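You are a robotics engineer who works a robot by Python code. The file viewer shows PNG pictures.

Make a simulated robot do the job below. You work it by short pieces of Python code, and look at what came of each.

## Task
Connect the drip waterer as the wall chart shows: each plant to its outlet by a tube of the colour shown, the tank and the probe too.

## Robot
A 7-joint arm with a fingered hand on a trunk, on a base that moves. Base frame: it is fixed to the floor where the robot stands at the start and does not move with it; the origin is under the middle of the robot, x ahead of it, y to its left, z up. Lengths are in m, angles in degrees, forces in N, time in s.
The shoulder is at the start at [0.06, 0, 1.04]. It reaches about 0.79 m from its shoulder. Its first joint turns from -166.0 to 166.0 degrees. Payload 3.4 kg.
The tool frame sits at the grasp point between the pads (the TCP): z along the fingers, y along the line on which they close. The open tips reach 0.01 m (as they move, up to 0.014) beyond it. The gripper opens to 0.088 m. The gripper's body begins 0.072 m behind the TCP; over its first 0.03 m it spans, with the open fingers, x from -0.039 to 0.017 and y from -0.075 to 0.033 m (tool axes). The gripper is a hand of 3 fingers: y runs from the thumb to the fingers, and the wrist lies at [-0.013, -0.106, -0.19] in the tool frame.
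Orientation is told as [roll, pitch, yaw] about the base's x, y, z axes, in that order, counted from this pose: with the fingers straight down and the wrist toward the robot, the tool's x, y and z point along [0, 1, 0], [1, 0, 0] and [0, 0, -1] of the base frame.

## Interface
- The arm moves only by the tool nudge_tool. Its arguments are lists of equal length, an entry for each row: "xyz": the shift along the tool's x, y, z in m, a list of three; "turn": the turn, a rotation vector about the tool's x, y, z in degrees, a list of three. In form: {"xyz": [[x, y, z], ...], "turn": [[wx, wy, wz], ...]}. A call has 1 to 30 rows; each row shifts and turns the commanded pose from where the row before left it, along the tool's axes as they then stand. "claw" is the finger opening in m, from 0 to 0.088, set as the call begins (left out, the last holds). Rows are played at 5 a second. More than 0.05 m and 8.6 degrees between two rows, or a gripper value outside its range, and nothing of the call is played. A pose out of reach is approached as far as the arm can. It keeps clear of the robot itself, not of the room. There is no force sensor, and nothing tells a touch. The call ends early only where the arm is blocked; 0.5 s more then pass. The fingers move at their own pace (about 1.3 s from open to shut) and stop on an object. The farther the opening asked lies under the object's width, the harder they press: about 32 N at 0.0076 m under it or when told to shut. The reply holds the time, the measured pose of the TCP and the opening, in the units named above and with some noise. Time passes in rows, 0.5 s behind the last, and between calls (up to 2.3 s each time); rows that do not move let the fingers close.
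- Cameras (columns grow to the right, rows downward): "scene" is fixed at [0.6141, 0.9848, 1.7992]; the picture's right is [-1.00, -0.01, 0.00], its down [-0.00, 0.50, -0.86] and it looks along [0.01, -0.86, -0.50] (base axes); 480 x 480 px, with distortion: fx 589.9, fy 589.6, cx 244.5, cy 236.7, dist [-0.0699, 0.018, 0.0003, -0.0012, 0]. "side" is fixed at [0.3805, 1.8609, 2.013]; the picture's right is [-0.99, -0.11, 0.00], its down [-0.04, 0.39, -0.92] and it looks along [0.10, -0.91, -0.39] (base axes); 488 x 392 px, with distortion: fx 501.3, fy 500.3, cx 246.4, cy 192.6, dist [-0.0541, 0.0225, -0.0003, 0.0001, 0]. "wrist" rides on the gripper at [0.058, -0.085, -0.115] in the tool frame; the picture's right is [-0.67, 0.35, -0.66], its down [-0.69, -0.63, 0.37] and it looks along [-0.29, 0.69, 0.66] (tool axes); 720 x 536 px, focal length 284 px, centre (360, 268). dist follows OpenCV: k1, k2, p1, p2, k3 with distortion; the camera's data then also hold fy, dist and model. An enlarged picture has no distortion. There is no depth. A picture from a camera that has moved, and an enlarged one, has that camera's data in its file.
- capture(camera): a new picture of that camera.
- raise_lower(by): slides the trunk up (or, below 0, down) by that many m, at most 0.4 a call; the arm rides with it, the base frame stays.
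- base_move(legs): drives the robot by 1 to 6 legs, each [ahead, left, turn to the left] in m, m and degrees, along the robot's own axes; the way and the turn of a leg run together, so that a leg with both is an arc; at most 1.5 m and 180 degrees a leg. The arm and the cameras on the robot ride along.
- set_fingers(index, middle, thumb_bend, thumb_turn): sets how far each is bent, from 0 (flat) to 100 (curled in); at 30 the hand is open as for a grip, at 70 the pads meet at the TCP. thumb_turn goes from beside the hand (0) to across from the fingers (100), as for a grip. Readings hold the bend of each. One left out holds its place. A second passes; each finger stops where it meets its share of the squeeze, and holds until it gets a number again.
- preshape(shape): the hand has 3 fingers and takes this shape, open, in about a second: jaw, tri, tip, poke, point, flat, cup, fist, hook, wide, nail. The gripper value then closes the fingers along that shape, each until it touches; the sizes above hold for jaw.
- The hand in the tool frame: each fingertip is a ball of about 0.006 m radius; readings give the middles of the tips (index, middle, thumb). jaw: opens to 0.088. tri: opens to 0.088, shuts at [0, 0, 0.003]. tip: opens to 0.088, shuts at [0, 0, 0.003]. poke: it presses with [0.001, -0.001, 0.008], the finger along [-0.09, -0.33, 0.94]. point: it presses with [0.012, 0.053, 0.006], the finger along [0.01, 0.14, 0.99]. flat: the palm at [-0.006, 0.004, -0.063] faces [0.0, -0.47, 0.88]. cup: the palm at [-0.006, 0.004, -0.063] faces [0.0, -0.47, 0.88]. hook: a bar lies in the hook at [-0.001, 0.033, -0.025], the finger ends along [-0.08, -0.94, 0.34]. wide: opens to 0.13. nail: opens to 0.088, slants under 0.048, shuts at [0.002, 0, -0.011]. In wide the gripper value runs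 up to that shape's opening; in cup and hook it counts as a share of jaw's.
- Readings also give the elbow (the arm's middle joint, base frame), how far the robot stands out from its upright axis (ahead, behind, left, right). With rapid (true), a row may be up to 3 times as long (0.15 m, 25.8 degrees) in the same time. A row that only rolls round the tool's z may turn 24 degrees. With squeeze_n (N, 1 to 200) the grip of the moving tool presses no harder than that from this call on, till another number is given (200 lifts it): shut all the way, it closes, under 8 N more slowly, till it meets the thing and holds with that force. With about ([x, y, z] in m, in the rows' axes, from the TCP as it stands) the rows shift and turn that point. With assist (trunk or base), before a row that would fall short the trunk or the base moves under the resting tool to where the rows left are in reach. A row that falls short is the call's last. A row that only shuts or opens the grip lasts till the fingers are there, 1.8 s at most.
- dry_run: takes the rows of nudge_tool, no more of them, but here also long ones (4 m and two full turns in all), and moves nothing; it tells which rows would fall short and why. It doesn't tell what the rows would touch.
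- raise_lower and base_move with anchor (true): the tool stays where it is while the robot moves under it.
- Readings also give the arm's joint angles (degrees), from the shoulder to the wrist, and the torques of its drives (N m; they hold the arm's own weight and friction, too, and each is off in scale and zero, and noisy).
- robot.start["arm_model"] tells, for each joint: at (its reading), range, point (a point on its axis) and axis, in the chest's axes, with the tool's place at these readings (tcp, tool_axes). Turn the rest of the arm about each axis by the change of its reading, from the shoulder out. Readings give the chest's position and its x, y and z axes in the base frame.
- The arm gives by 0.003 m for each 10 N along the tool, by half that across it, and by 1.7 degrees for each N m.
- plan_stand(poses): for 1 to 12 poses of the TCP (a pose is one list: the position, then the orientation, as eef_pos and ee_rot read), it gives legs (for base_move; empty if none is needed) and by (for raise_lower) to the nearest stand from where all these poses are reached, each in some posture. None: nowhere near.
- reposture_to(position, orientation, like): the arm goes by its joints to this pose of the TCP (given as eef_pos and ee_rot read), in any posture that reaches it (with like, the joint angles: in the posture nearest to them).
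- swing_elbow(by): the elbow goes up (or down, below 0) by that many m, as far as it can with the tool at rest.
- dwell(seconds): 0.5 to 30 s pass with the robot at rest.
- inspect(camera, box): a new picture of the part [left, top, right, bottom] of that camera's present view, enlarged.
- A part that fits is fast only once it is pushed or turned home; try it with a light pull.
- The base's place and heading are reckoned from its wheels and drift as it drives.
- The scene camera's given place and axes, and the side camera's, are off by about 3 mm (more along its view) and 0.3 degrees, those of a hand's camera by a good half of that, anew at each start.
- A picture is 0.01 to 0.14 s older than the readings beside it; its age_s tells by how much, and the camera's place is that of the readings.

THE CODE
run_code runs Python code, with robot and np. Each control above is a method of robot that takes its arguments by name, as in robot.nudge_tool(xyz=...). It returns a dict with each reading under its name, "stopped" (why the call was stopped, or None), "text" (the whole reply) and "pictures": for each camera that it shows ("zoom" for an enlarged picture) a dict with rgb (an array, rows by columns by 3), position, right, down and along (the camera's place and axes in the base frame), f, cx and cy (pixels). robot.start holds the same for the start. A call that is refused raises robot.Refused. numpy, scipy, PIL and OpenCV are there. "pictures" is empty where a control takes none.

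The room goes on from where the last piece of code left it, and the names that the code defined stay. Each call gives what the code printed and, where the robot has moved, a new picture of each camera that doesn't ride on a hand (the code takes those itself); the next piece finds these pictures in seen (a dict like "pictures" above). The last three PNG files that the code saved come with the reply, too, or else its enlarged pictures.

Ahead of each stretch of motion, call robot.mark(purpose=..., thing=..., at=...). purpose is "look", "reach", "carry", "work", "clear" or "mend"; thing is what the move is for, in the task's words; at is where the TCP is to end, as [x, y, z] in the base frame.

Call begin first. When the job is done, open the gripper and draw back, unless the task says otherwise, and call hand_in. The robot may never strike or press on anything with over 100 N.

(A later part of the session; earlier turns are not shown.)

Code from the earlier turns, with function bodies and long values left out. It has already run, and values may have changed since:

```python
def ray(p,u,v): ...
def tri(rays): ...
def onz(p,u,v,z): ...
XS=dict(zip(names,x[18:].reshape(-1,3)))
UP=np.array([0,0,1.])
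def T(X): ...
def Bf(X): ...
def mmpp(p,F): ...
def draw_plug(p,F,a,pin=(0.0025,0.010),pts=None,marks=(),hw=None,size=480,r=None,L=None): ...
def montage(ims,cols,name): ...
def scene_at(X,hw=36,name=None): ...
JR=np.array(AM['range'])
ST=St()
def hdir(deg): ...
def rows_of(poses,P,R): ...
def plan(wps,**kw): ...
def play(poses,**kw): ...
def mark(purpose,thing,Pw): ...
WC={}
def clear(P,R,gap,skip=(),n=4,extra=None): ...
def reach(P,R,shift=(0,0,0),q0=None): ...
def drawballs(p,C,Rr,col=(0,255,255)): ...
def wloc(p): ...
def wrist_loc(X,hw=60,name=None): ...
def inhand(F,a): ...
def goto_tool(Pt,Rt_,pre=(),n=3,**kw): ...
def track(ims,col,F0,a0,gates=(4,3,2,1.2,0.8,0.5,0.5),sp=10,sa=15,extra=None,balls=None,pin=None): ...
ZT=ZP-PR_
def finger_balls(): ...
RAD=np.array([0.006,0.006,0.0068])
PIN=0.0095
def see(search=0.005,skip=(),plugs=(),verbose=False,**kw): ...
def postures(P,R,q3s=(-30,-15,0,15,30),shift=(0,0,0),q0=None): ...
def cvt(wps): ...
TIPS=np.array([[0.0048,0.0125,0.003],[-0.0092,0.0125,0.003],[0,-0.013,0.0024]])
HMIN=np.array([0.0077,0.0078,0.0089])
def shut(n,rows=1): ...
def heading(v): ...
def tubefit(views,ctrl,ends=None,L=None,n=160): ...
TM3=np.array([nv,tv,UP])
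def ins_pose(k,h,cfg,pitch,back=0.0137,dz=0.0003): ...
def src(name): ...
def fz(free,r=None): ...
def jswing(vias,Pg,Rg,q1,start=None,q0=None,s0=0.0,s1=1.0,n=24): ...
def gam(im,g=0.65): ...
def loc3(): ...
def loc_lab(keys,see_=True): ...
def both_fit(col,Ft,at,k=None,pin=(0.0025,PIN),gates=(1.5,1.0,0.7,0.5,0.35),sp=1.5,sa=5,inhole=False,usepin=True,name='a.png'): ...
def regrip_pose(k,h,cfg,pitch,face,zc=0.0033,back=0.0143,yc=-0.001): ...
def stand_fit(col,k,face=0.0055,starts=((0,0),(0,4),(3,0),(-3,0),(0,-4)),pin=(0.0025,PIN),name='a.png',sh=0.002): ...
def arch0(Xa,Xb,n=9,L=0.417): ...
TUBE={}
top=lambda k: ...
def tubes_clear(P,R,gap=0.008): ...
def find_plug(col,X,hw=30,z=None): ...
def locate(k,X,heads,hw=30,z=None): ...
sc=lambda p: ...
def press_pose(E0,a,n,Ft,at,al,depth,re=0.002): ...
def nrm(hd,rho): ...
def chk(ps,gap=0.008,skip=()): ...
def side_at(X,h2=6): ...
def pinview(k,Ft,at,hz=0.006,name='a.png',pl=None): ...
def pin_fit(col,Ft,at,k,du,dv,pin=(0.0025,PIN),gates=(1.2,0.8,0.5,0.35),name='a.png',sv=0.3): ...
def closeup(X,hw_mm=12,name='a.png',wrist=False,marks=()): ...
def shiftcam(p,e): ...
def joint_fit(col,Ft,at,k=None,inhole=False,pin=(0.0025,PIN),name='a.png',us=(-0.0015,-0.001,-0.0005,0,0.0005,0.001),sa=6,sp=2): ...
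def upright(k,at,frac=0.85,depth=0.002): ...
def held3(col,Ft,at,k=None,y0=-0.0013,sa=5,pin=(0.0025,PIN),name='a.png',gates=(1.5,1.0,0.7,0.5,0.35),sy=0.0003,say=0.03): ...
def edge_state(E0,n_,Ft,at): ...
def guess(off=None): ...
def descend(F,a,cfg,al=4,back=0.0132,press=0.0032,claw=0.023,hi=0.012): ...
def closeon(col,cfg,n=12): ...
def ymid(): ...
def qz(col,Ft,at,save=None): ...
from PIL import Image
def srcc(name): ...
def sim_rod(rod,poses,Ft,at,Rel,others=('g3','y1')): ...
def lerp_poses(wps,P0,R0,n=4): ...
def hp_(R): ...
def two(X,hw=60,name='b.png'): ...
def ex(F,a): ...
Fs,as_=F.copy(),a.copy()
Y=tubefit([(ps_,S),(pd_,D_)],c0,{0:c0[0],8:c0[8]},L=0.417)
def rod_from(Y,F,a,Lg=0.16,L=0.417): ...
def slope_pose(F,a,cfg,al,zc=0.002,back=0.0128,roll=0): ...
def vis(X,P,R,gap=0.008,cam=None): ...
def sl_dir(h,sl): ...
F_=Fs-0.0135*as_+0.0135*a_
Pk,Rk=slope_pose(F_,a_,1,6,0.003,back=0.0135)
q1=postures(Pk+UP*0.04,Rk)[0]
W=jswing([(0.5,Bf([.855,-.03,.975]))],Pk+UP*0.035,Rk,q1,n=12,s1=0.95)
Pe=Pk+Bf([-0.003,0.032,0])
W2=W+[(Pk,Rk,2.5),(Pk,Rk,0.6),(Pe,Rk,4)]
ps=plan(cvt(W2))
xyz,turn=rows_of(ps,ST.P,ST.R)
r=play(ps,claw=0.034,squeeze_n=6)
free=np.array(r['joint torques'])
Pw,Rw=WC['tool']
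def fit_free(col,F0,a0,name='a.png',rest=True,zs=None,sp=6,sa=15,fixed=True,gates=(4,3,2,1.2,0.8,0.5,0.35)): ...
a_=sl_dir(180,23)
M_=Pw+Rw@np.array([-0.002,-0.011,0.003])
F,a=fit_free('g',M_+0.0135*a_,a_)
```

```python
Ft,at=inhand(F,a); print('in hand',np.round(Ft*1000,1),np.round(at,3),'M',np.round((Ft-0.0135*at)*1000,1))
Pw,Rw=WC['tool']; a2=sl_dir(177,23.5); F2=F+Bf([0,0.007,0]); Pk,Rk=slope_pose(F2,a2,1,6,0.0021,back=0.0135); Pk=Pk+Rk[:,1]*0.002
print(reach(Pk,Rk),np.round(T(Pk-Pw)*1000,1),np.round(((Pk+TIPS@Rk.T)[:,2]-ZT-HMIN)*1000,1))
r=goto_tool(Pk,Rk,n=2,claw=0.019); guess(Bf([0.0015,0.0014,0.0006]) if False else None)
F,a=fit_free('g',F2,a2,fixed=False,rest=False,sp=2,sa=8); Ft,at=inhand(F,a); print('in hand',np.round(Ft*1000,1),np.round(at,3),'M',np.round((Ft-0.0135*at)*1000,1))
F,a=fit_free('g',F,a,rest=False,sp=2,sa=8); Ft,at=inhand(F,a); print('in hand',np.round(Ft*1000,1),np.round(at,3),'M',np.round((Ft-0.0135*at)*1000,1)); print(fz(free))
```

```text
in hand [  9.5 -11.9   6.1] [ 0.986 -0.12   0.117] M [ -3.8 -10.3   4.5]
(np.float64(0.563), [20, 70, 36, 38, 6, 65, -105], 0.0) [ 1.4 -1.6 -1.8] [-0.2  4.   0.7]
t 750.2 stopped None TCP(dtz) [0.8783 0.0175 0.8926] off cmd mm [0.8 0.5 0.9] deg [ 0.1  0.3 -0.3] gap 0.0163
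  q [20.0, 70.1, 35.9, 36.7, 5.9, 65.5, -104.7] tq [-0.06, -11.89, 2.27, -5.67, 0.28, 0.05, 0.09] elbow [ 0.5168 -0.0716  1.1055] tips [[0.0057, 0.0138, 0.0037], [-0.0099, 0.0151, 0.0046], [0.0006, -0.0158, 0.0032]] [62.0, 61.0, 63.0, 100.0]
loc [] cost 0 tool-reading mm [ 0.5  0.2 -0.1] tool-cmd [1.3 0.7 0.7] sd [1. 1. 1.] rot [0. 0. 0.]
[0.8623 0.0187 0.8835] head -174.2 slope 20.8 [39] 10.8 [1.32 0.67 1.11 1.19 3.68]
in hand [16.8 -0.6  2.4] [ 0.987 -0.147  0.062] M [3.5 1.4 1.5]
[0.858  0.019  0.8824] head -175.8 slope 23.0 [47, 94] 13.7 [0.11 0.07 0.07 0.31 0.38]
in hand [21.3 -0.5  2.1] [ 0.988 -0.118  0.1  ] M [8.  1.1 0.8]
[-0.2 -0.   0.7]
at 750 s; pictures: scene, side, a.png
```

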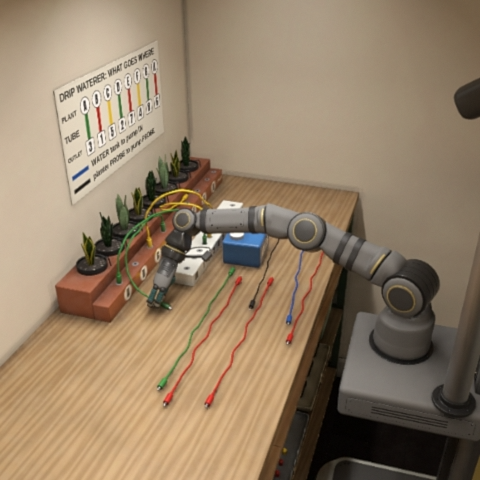

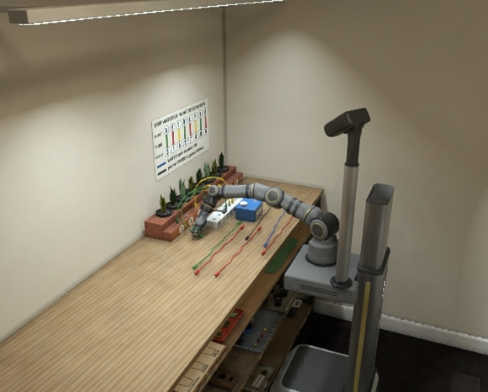

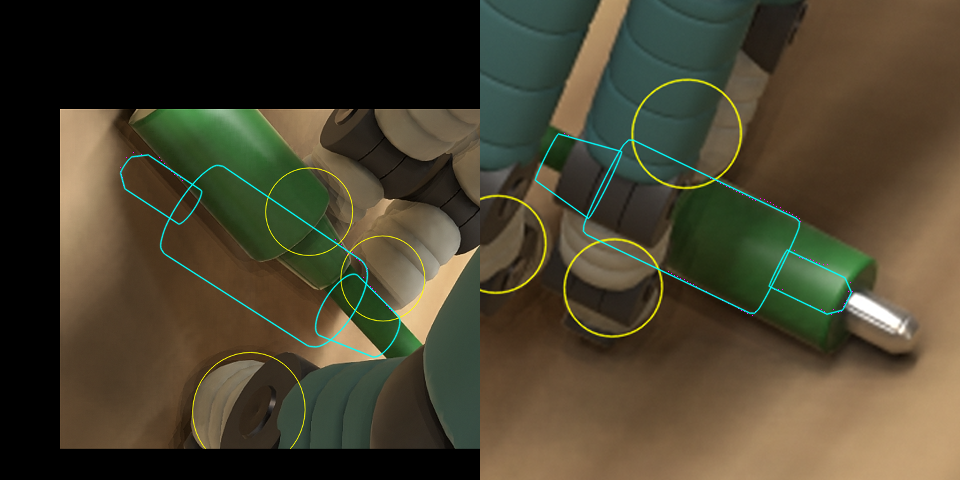

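```python
a_=sl_dir(166,16); F,a=fit_free('g',Bf([.8485,.029,.885]),a_,sp=8); Ft,at=inhand(F,a); print('in hand',np.round(Ft*1000,1),np.round(at,3))
```

```text
[0.8447 0.0263 0.8844] head 172.7 slope 14.7 [195, 157] 25.9 [0.06 0.03 0.03 0.14 0.24]
in hand [33.7  6.1 -3.9] [ 0.997  0.069 -0.046]
at 750 s; pictures: a.png
```

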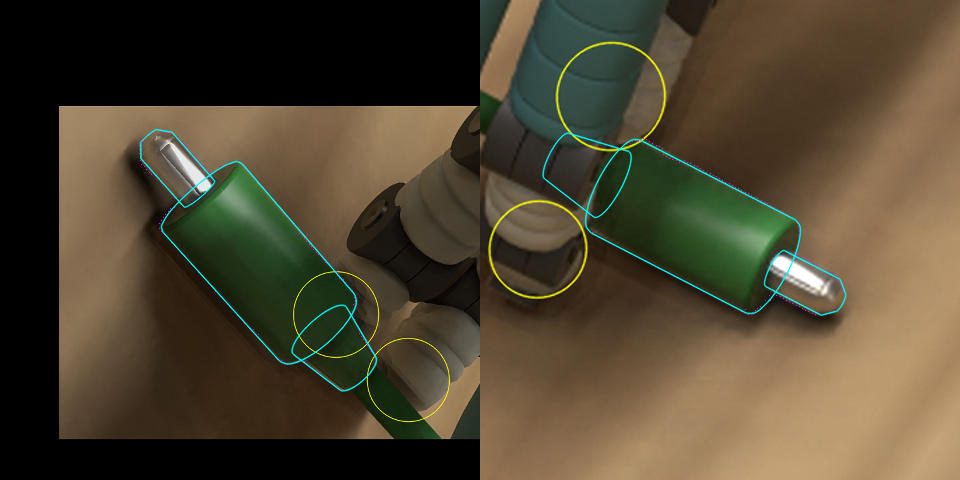

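```python
Pw,Rw=WC['tool']; Pk,Rk=slope_pose(F,a,1,8,0.0022,back=0.0135)
print(reach(Pk,Rk),np.round(T(Pk-Pw)*1000,1),np.round(((Pk+TIPS@Rk.T)[:,2]-ZT-HMIN)*1000,1),HMIN)
r=goto_tool(Pk,Rk,pre=[(Pw+Rw[:,1]*0.005+UP*0.002,Rw,1),(Pk+UP*0.002,Rk,2.5)],n=1,claw=0.023); guess(); F,a=fit_free('g',F,a,rest=False,sp=4,sa=8); Ft,at=inhand(F,a); print('in hand',np.round(Ft*1000,1),np.round(at,3),'M',np.round((Ft-0.0135*at)*1000,1)); print(fz(free))
```

```text
(np.float64(0.567), [17, 71, 33, 33, 6, 73, -94], 0.0) [-22.1   7.5  -0.9] [-0.3  1.2 -0.4] [0.0077 0.0078 0.0089]
t 752.3 stopped None TCP(dtz) [0.8569 0.0245 0.891 ] off cmd mm [ 1.5 -0.   0.2] deg [ 0.1 -0.  -0.1] gap 0.0212
  q [17.0, 71.6, 33.4, 31.8, 5.8, 73.4, -94.0] tq [0.07, -12.51, 2.08, -6.13, 0.28, 0.05, 0.07] elbow [ 0.5224 -0.0603  1.0968] tips [[0.0046, 0.017, 0.0035], [-0.0097, 0.0179, 0.0044], [0.0004, -0.0178, 0.0032]] [60.0, 59.0, 61.0, 100.0]
loc [] cost 0 tool-reading mm [ 0.5 -0.4  0.1] tool-cmd [ 2.  -0.4  0.3] sd [1. 1. 1.] rot [0. 0. 0.]
[0.8442 0.0267 0.8844] head 172.3 slope 14.7 [143, 96] 20.4 [0.08 0.05 0.05 0.21 0.31]
in hand [12.  -0.6  4. ] [0.991 0.01  0.135] M [-1.4 -0.8  2.2]
[-0.1  0.4 -0.2]
at 752 s; pictures: scene, side, a.png
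```

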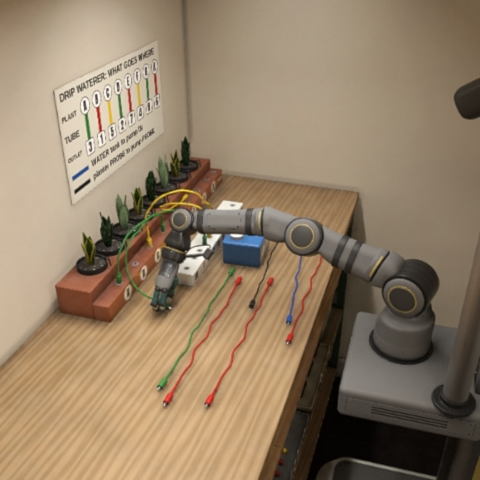

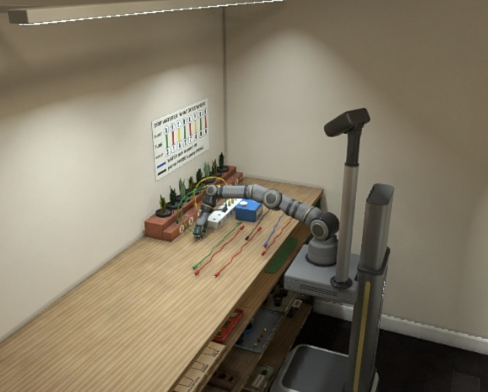

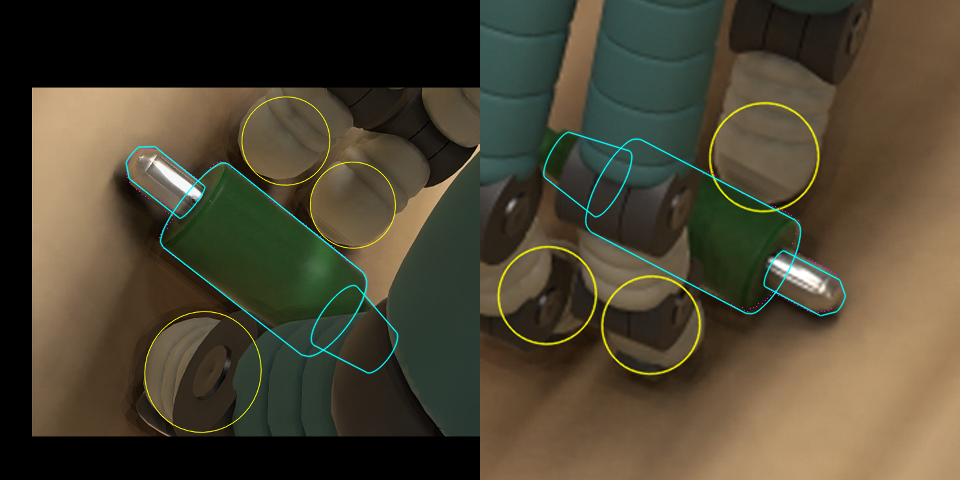

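```python
ims=[]; mark('reach','green tube, other plug (for outlet 2)',WC['tool'][0])
for n in(7,14,24):
    r=shut(n); guess(); Ft,at=qz('g',Ft,at,ims)
    if not 0.5<WC['z']<4: break
Image.fromarray(np.hstack(ims)).save('a.png')
```

```text
t 753.6 stopped None TCP(dtz) [0.8569 0.0245 0.8908] off cmd mm [ 1.5 -0.  -0. ] deg [ 0.1 -0.  -0.1] gap 0.0083
  q [17.0, 71.6, 33.4, 31.8, 5.8, 73.4, -94.1] tq [0.37, -12.76, 2.21, -5.7, 0.3, 0.03, 0.03] elbow [ 0.5224 -0.0603  1.0968] tips [[0.0051, 0.0115, 0.0037], [-0.0087, 0.0109, 0.004], [0.0, -0.01, 0.0014]] [65.0, 65.0, 67.0, 100.0]
loc [] cost 0 tool-reading mm [ 0.6 -0.4  0.1] tool-cmd [ 2.1 -0.4  0.1] sd [1. 1. 1.] rot [0. 0. 0.]
   t 753.6 z -0.54 y -0.5 x 13.1 alpha 7.3 yaw 0.7 n 113 bend [65.0, 65.0, 67.0] gap 0.0083
at 754 s; pictures: scene, side, a.png
```

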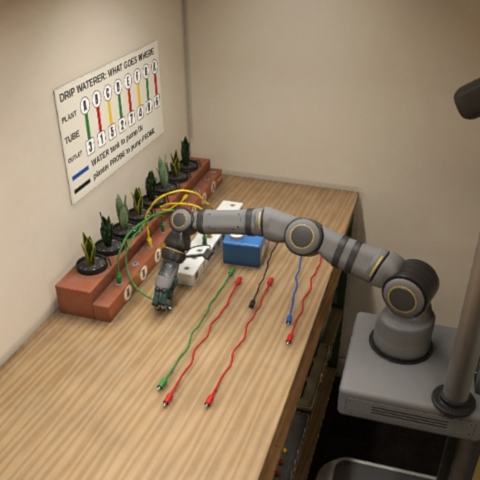

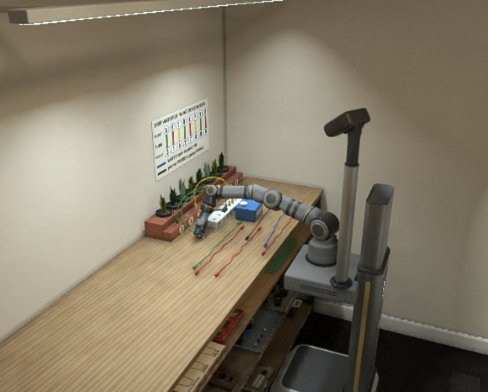

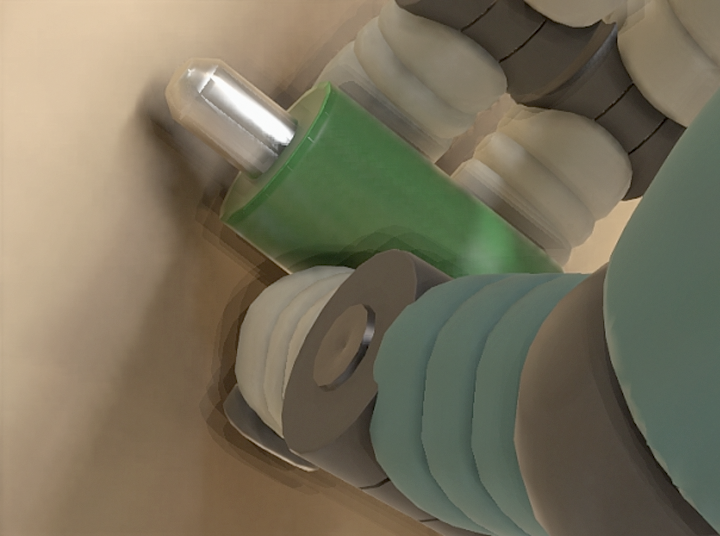

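```python
ims=ims[:1]
for n in(15,28):
    r=shut(n); guess(); Ft,at=qz('g',Ft,at,ims)
    if not -1.3<WC['z']<4: break
Image.fromarray(np.hstack(ims)).save('a.png'); closeup(WC['tool'][0],22,name='b.png')
```

```text
t 754.1 stopped None TCP(dtz) [0.8569 0.0246 0.891 ] off cmd mm [1.6 0.1 0.2] deg [ 0.1 -0.  -0.1] gap 0.006
  q [17.0, 71.6, 33.4, 31.8, 5.8, 73.4, -94.1] tq [0.4, -12.53, 2.03, -5.95, 0.25, 0.11, 0.04] elbow [ 0.5224 -0.0603  1.0968] tips [[0.0051, 0.0097, 0.0025], [-0.0109, 0.0099, 0.0039], [0.0002, -0.0088, 0.0031]] [66.0, 66.0, 68.0, 100.0]
loc [] cost 0 tool-reading mm [ 0.5 -0.4  0.1] tool-cmd [ 2.1 -0.3  0.3] sd [1. 1. 1.] rot [0. 0. 0.]
   t 754.1 z -0.26 y -0.6 x 13.0 alpha 9.4 yaw 0.3 n 106 bend [66.0, 66.0, 68.0] gap 0.006
t 754.6 stopped None TCP(dtz) [0.8569 0.0246 0.8909] off cmd mm [1.6 0.1 0.1] deg [ 0.1 -0.  -0.1] gap 0.0058
  q [17.0, 71.6, 33.4, 31.8, 5.8, 73.4, -94.1] tq [0.19, -12.84, 2.13, -5.85, 0.29, 0.12, 0.06] elbow [ 0.5224 -0.0603  1.0968] tips [[0.0051, 0.0097, 0.0025], [-0.009, 0.0097, 0.0034], [-0.0004, -0.0091, 0.0017]] [67.0, 67.0, 68.0, 100.0]
loc [] cost 0 tool-reading mm [ 0.5 -0.5  0.1] tool-cmd [ 2.1 -0.3  0.2] sd [1. 1. 1.] rot [0. 0. 0.]
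   t 754.6 z -1.01 y -0.8 x 13.1 alpha 8.1 yaw -1.6 n 114 bend [67.0, 67.0, 68.0] gap 0.0058
at 755 s; pictures: scene, side, b.png
```

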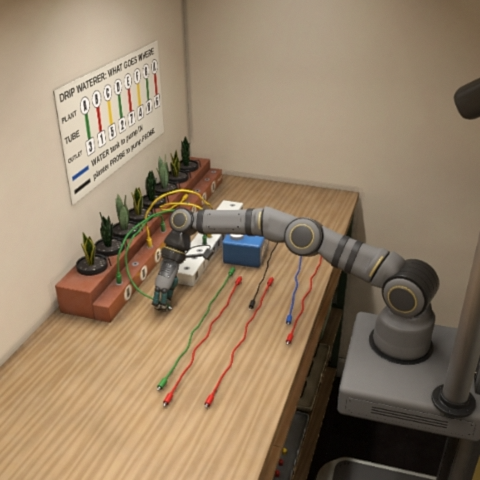

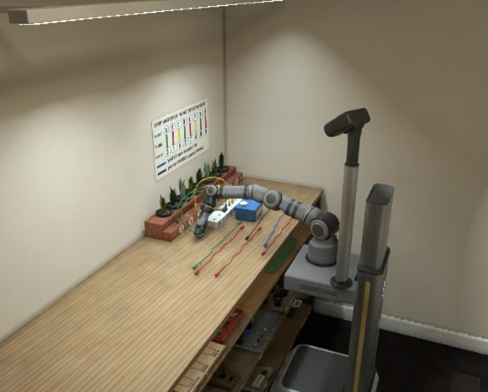

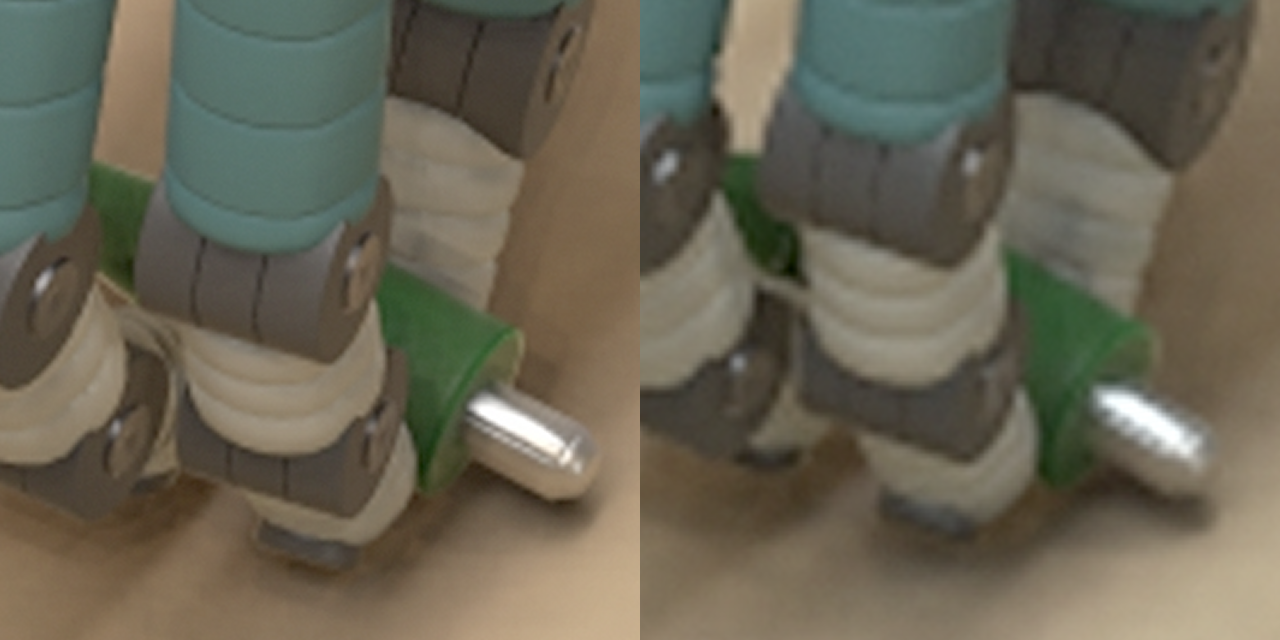

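```python
Pw,Rw=WC['tool']; F0,a0=Pw+Rw@Ft,Rw@at
Y1=Y.copy(); Y1+=(np.linspace(0,1,len(Y))**5)[:,None]*(F0-0.032*a0-Y[-1]); rod2=rod_from(Y1,F0,a0); Rel2=(TM3@Rw).T@rod2.R[-1]
Pg,Rg=ins_pose('2',-45,1,11,dz=0.022); q1=postures(Pg,Rg)[0]; print(np.round(q1))
for nm,vias in {'out':[(0.2,Bf([.83,.015,.94])),(0.45,Bf([.78,-.05,.985])),(0.68,Bf([.775,-.13,1.0])),(0.86,Bf([.81,-.185,.985]))],
   'mid':[(0.2,Bf([.84,.015,.94])),(0.45,Bf([.81,-.04,.975])),(0.68,Bf([.805,-.12,.985])),(0.86,Bf([.825,-.18,.975]))]}.items():
    W=jswing(vias,Pg,Rg,q1,s0=0,s1=0.9,n=16); print(nm,[hp_(w[1])[:3] for w in W])
    r_,o,sh=sim_rod(rod2,[w[:2] for w in W],Ft,at,Rel2); print(np.round(o).astype(int).T); chk(plan(cvt(W)))
    if nm=='out': Wo=W
```

```text
[ 21.  36.   0. 108. -19. -46. -72.]
out [[-39, 78, -6], [-48, 71, -12], [-49, 64, -16], [-49, 62, -17], [-50, 57, -20], [-51, 50, -22], [-50, 44, -23], [-49, 39, -23], [-49, 37, -23], [-49, 34, -21], [-49, 30, -19], [-49, 26, -16], [-48, 23, -13], [-48, 22, -12], [-48, 19, -8], [-47, 16, -5], [-46, 13, -2], [-46, 12, -1], [-45, 11, 0], [-45, 11, 0]]
[[   3    1   -1   -1   -2   -3   -6   -4   -4   -3   -2   -2   -2   -2    0    1    2    2    4    6]
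 [   7    7    7    7    5    3   -1    1    1    0   -1   -1   -1   -1   -2   -2   -2   -2   -2   -2]
 [   0   -1   -1   -1   -1   -2   -2   -2   -2   -3   -3   -3   -4   -4   -4   -4   -4   -4   -4   -4]
 [   4   10   15   16   12   14   13   -7   -8  -21  -36  -48  -56  -58  -74  -87  -96  -98 -109 -120]
 [  17   20   22   23   28   30   67   42   43   47   51   53   54   54   54   52   49   49   49   52]
 [1036 1043 1051 1052 1061 1070 1072 1095 1097 1106 1117 1126 1132 1133 1138 1141 1143 1142 1139 1135]]
qcost (np.float64(12.64601419674461), np.float64(392.5167384059316), np.float64(1.0024935012405383), 7.45720835457696e-05, [31, 37, 12, 107, -19, -45, -79])
sim (15, [('mtip-table', 10.8), ('thumb-tank', 11.4), ('mid-table', 15.3), ('ttip-plug3', 20.4), ('ttip-tube3', 22.4)], [31, 37, 12, 107, -19, -45, -79], 0.0001)
tubes {'g3': ('ttip', 24.0), 'y2': ('ttip', 62.7), 'y1': ('wrist', 85.7), 'g1': ('ttip', 40.4)}
mid [[-38, 78, -6], [-46, 71, -11], [-48, 64, -16], [-48, 62, -16], [-49, 57, -19], [-49, 51, -21], [-48, 45, -22], [-47, 40, -21], [-47, 39, -21], [-47, 35, -20], [-47, 31, -18], [-47, 27, -15], [-47, 24, -12], [-47, 23, -12], [-46, 20, -8], [-46, 16, -5], [-45, 13, -2], [-45, 12, -1], [-45, 11, 0], [-45, 11, 0]]
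[[   3    1    0   -1   -1   -3   -5   -3   -3   -2   -1    0    0    1    2    3    3    3    4    6]
 [   7    7    6    6    5    3    0    1    1    0   -1   -1   -1   -2   -2   -2   -2   -2   -2   -2]
 [   0   -1   -1   -1   -1   -1   -1   -2   -2   -2   -2   -3   -3   -3   -3   -4   -4   -4   -4   -4]
 [   4   10   13   14   10   10   21  -12  -14  -27  -43  -57  -68  -70  -83  -95 -103 -104 -112 -120]
 [  18   22   25   26   31   37   39   45   45   49   53   55   55   55   55   53   50   50   50   53]
 [1036 1044 1053 1054 1063 1071 1075 1094 1097 1106 1116 1125 1131 1132 1136 1139 1141 1140 1137 1135]]
qcost (np.float64(11.974586260071504), np.float64(365.94627525856663), np.float64(4.096773595943683), 8.967742564067467e-05, [30, 37, 10, 107, -19, -45, -78])
sim (14, [('mtip-table', 11.2), ('thumb-tank', 11.4), ('mid-table', 15.6), ('ttip-plug3', 20.4), ('ttip-tube3', 22.4)], [30, 37, 10, 107, -19, -45, -78], 0.0001)
tubes {'g3': ('ttip', 24.0), 'y2': ('ttip', 62.7), 'y1': ('wrist', 85.6), 'g1': ('ttip', 39.1)}
at 755 s; pictures: none, as the robot has not moved
```

```python
Wc=cvt(Wo); mark('carry','green tube plug to pump outlet 2',Pg); ims=[]
r=play(plan(Wc[:9])); guess(); Ft,at=qz('g',Ft,at,ims)
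if -1.8<WC['z']<3:
    r=play(plan(Wc[9:14])); guess(); Ft,at=qz('g',Ft,at,ims)
Image.fromarray(np.hstack(ims)).save('a.png'); two(Bf([.88,-.12,1.0]));
```

```text
t 756.7 stopped None TCP(dtz) [ 0.7797 -0.0511  0.9858] off cmd mm [-0.1  0.3 -0.2] deg [ 0.2  0.1 -0. ] gap 0.005
  q [21.8, 13.7, 20.8, 109.7, -9.5, 13.9, -80.6] tq [-0.05, -7.7, 0.75, -6.63, -0.09, -0.7, 0.09] elbow [ 0.363  -0.0264  1.2941] tips [[0.0051, 0.0097, 0.0025], [-0.009, 0.0097, 0.0034], [-0.0004, -0.0081, 0.0017]] [67.0, 67.0, 68.0, 100.0]
loc ['IN', '2'] cost 2.3 tool-reading mm [-0.5  2.7 -0.9] tool-cmd [-0.6  3.  -1.1] sd [0.69 0.37 0.51] rot [0.13 0.   0.02]
   t 756.7 z -3.47 y -0.4 x 13.2 alpha 8.2 yaw -0.2 n 2 bend [67.0, 67.0, 68.0] gap 0.005
at 759 s; pictures: scene, side, a.png, b.png
```

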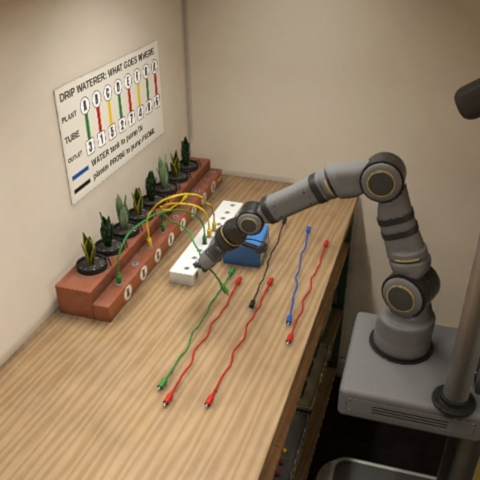

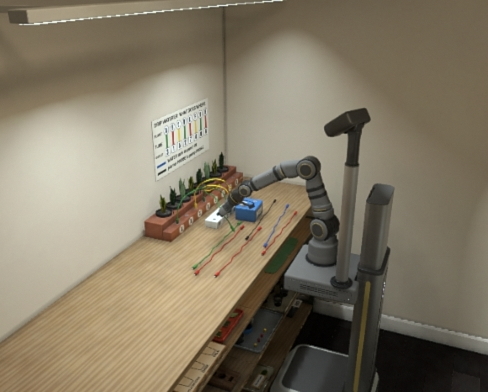

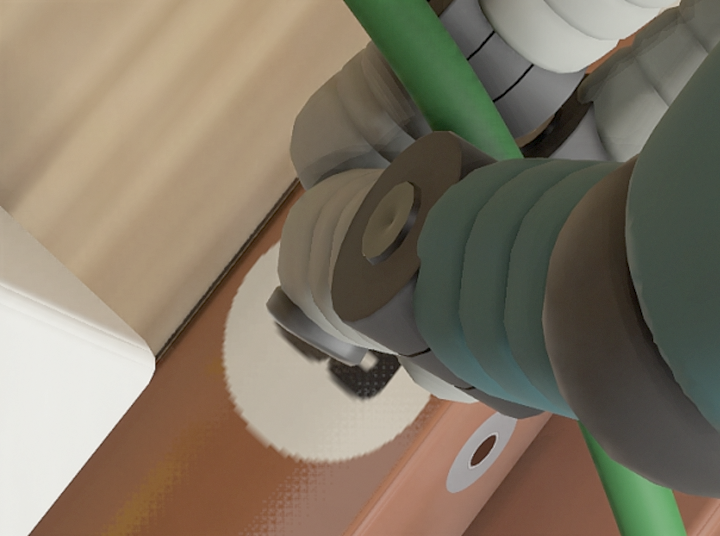

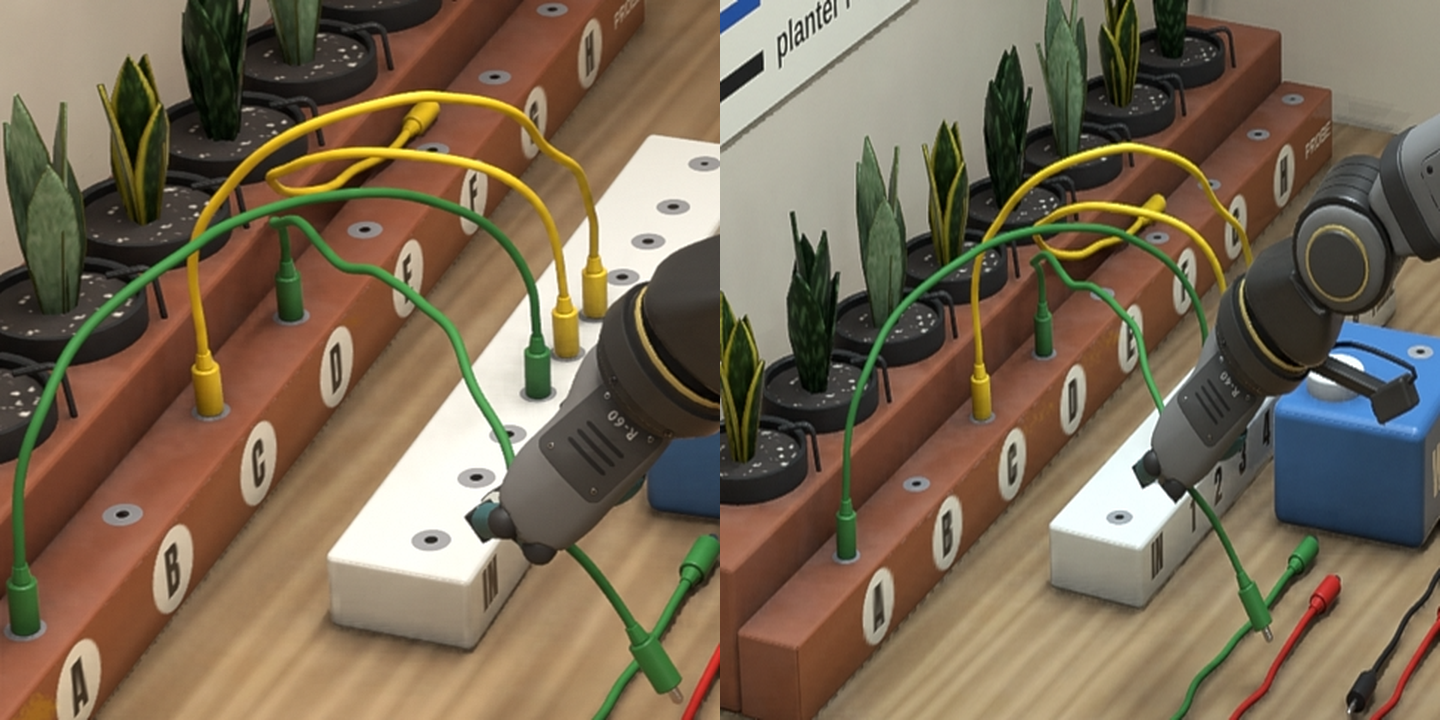

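```python
print(src('hand_model')); print(src('finger_balls')); print(src('gives')); print(src('overlay'))
ps_=scene_at(Bf([.84,-.13,.97]),52); pd_=side_at(Bf([.84,-.13,.97]),34)
Image.fromarray(np.asarray(ps_['rgb'])).resize((960,960),Image.LANCZOS).save('a.png'); Image.fromarray(np.asarray(pd_['rgb'])).resize((976,784),Image.LANCZOS).save('b.png')
wp=robot.capture(camera='wrist')['pictures']['wrist']; Image.fromarray(np.asarray(gam(wp['rgb']))).save('c.png')
```

```text
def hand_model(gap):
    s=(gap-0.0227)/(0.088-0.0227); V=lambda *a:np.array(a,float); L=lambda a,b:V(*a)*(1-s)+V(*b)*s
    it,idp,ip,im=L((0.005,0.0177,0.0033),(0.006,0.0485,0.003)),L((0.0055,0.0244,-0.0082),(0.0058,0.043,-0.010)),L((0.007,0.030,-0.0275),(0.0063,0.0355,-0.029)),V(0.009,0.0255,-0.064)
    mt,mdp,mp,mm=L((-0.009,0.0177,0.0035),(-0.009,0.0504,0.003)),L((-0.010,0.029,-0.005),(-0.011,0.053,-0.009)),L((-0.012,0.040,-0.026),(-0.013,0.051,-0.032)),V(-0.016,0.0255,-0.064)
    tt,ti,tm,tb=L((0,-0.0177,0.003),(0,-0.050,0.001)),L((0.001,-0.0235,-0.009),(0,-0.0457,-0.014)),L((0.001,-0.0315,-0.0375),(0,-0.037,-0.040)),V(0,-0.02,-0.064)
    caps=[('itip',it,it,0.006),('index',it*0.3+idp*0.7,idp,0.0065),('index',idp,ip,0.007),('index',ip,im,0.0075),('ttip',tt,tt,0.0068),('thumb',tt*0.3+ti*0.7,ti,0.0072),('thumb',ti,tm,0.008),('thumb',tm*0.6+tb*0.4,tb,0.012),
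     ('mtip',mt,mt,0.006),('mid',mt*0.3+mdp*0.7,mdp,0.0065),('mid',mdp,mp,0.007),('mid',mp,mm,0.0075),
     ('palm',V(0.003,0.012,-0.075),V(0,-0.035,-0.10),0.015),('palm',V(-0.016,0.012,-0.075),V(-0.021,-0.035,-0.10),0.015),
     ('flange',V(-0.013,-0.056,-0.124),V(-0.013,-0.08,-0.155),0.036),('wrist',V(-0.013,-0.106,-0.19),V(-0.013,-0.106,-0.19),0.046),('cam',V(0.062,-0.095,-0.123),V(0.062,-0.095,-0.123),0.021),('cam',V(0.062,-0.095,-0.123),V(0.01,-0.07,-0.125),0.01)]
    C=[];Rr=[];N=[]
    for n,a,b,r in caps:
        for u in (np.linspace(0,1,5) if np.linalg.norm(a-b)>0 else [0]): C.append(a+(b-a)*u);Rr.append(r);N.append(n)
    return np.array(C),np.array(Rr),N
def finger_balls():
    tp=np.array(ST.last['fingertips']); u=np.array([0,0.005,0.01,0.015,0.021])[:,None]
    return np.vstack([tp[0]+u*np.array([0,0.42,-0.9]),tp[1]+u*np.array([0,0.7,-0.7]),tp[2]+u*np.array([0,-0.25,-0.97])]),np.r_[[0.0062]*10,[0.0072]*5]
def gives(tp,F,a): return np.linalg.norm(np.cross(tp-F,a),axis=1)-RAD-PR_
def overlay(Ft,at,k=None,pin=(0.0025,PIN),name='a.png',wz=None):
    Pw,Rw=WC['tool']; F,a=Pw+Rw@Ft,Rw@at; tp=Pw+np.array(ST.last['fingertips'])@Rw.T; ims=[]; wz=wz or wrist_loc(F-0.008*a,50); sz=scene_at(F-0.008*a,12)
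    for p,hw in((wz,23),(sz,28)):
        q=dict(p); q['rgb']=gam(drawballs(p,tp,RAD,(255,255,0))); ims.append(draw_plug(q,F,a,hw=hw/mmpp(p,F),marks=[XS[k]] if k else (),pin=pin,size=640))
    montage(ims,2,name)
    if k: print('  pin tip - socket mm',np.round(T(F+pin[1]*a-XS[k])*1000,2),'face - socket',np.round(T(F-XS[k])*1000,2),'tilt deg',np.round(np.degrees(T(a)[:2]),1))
at 759 s; pictures: a.png, b.png, c.png
```

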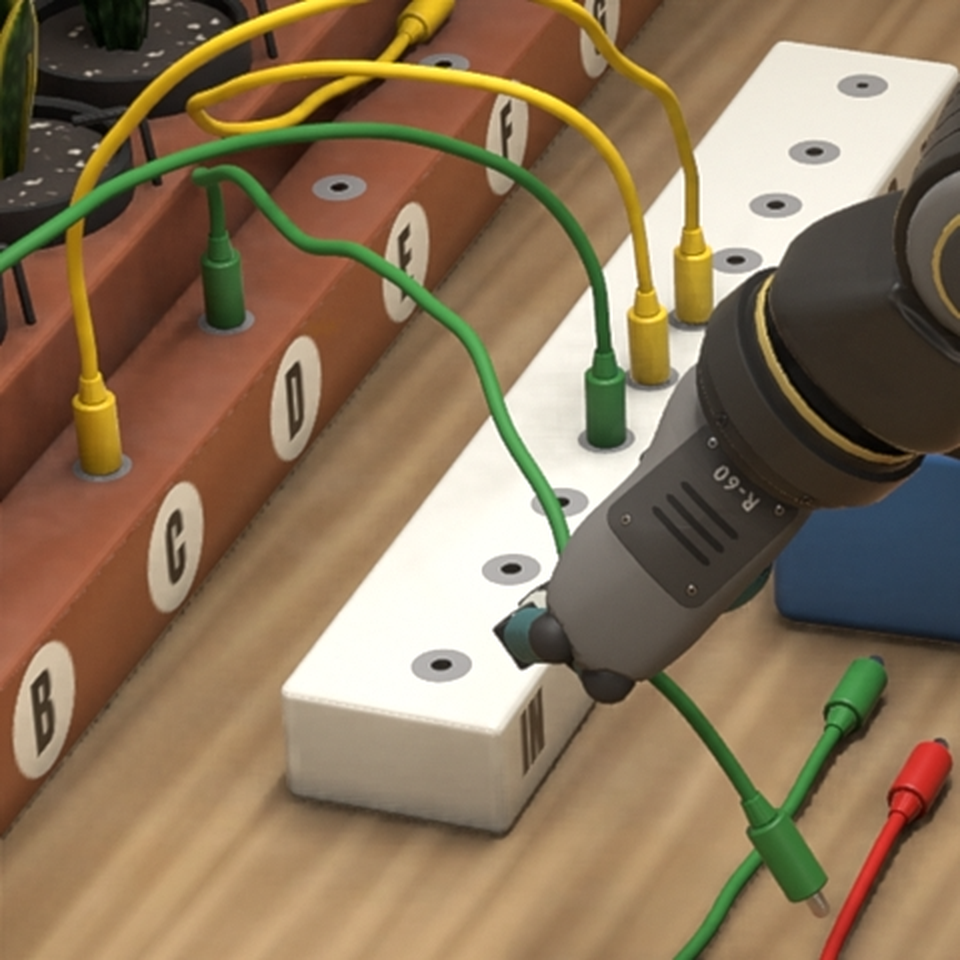

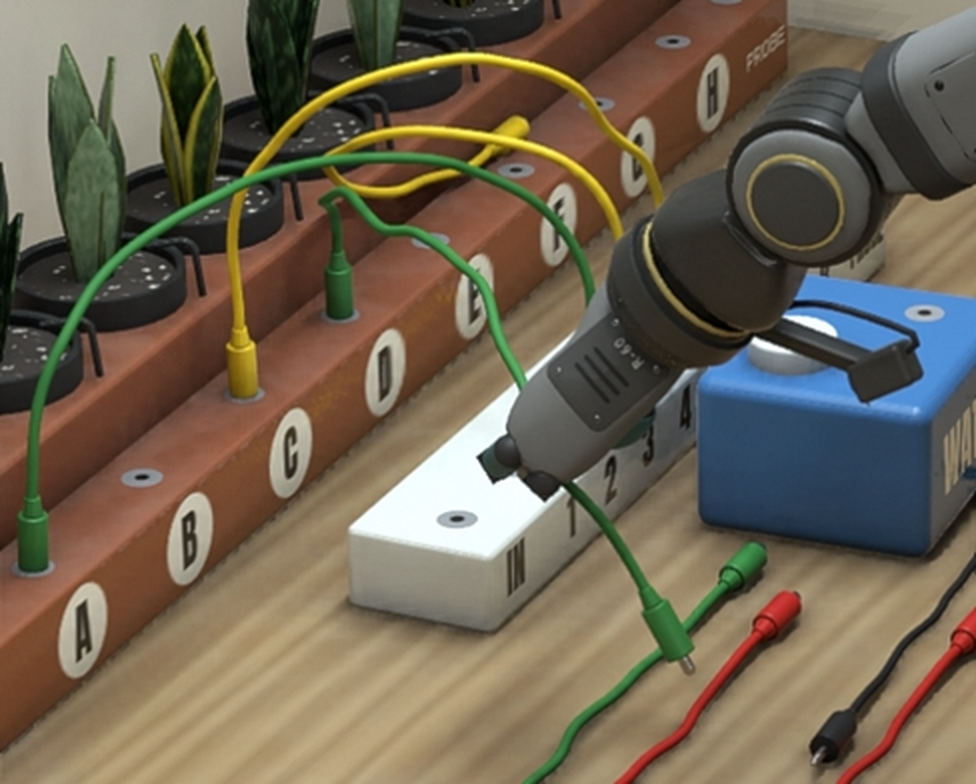

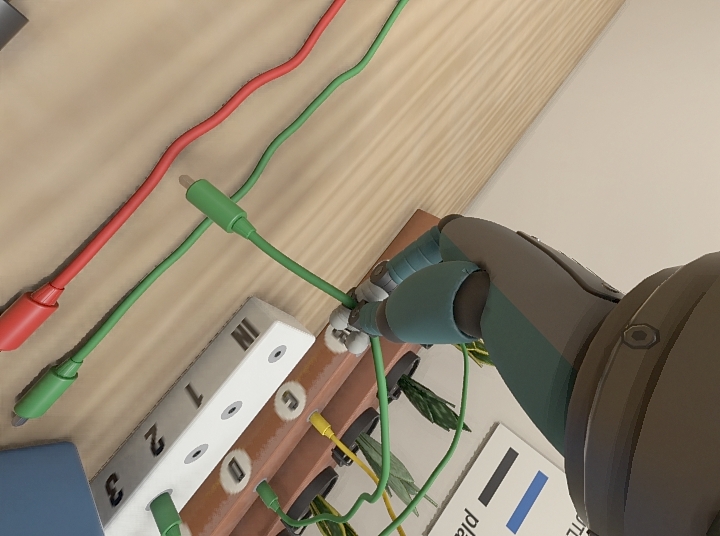

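```python
see(); Pw,Rw=WC['tool']
Fg=tri([(ps_,809/2,893/2),(pd_,681/2,652/2)]) if False else None
def tri2(obs):
    A=np.zeros((3,3)); b=np.zeros(3)
    for p,u,v in obs:
        X0=onz(p,u,v,0.5); c=np.asarray(p['position']); d=X0-c; d/=np.linalg.norm(d); M=np.eye(3)-np.outer(d,d); A+=M; b+=M@c
    return np.linalg.solve(A,b)
print(src('wrist_loc')); print(src('wloc')); print(src('ray')); print(src('onz'))
```

```text
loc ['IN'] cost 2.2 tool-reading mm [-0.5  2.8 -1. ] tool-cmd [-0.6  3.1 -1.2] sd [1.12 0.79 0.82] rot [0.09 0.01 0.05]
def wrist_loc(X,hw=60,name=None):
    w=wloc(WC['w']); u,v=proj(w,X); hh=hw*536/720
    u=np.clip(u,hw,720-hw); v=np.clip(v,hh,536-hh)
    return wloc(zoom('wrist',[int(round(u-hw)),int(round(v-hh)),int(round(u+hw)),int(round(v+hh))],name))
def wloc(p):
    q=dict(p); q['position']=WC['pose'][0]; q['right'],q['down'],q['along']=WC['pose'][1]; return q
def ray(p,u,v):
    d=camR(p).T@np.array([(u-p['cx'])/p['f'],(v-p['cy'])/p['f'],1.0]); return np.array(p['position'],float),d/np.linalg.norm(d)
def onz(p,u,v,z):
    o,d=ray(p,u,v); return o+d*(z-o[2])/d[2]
at 759 s; pictures: 3703_zoom.png, 3704_zoom.png, 3705_zoom.png
```

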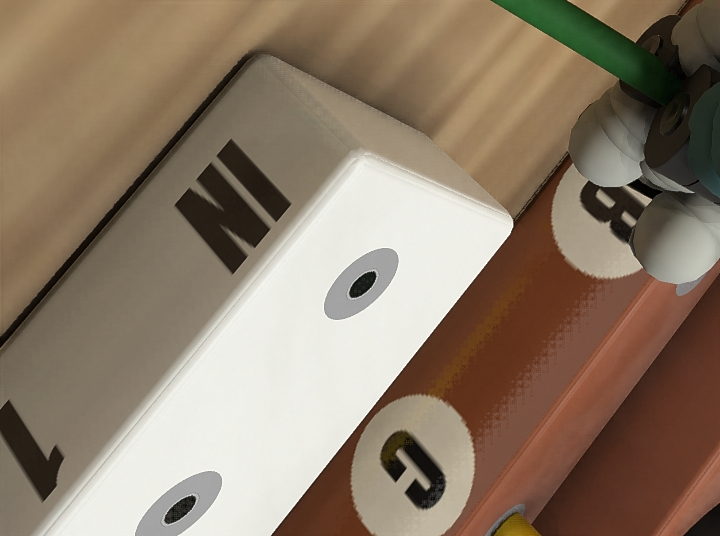

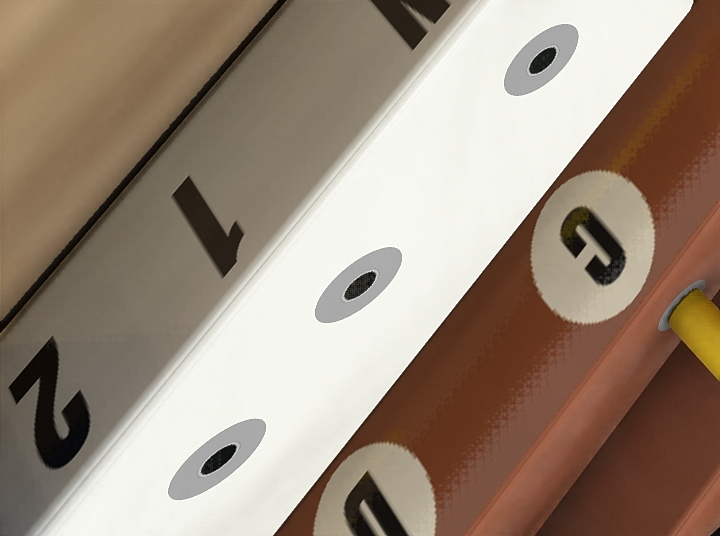

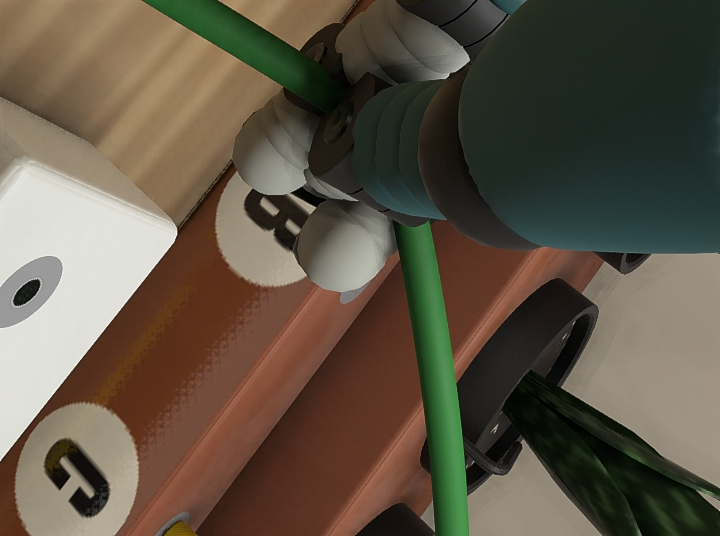

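```python
r=robot.capture(camera='wrist'); print(r['text']); 
w_=wloc(WC['w'])
def tri2(obs):
    A=np.zeros((3,3)); b=np.zeros(3)
    for p,u,v in obs:
        c,d=ray(p,u,v); M=np.eye(3)-np.outer(d,d); A+=M; b+=M@c
    return np.linalg.solve(A,b)
Fg=tri2([(ps_,809/2,893/2),(w_,194,188)]); Tg=tri2([(ps_,752/2,800/2),(w_,250,234)]); ag=(Fg-Tg); print(T(Fg),np.linalg.norm(ag)); ag/=np.linalg.norm(ag)
F,a=fit_free('g',Fg,ag,rest=False)
S=np.array([(218,228),(212,190),(235,177),(265,205),(300,240),(350,250),(400,277),(465,330),(490,395),(520,455),(550,500),(563,545),(665,683),(710,733),(745,785)])/2
D_=np.array([(337,245),(333,212),(345,195),(375,222),(420,236),(470,272),(495,330),(520,380),(572,490),(610,533),(640,580)])/2
Wp=np.array([(260,241),(300,273),(345,298),(376,345),(384,400),(387,460),(380,495),(360,500),(330,519),(300,523),(283,514)],float)
c0=[XS['D']+UP*0.032,Bf([.975,-.245,.995]),Bf([.94,-.21,1.0]),Bf([.90,-.17,1.01]),Bf([.86,-.13,1.015]),Bf([.82,-.09,1.01]),Bf([.785,-.06,1.0]),Bf([.75,-.035,.98]),F-0.032*a]
Y=tubefit([(ps_,S),(pd_,D_),(w_,Wp)],c0,{0:c0[0],8:c0[8]},L=0.417); print(np.round(T(Y[::10]),3)); TUBE['g1']=Y
Yt=(Y-Pw)@Rw; i=np.linalg.norm(Yt,axis=1).argmin(); print(i,np.round(Yt[i-16:i+17:4]*1000))
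```

```text
taken
[ 0.713  -0.0436  0.9095] 0.03275578786280454
[ 0.7137 -0.0434  0.9113] head 178.7 slope 60.3 [188, 143] 34.3 [0.04 0.04 0.07 0.21 0.23]
cost 44.1 L 0.414
[[ 0.982 -0.261  0.962]
 [ 0.975 -0.246  0.99 ]
 [ 0.963 -0.228  1.006]
 [ 0.946 -0.207  1.014]
 [ 0.929 -0.185  1.02 ]
 [ 0.912 -0.163  1.027]
 [ 0.894 -0.143  1.034]
 [ 0.871 -0.128  1.041]
 [ 0.847 -0.114  1.041]
 [ 0.827 -0.097  1.034]
 [ 0.809 -0.078  1.023]
 [ 0.792 -0.06   1.012]
 [ 0.777 -0.046  1.   ]
 [ 0.763 -0.041  0.985]
 [ 0.75  -0.042  0.969]
 [ 0.739 -0.044  0.953]]
124 [[-33. -16.  -1.]
 [-25. -12.  -5.]
 [-16.  -8.  -9.]
 [ -8.  -5. -12.]
 [  0.  -3. -13.]
 [  8.  -2. -13.]
 [ 16.  -2. -13.]
 [ 24.  -2. -11.]
 [ 32.  -2.  -9.]]
at 759 s; pictures: a.png
```

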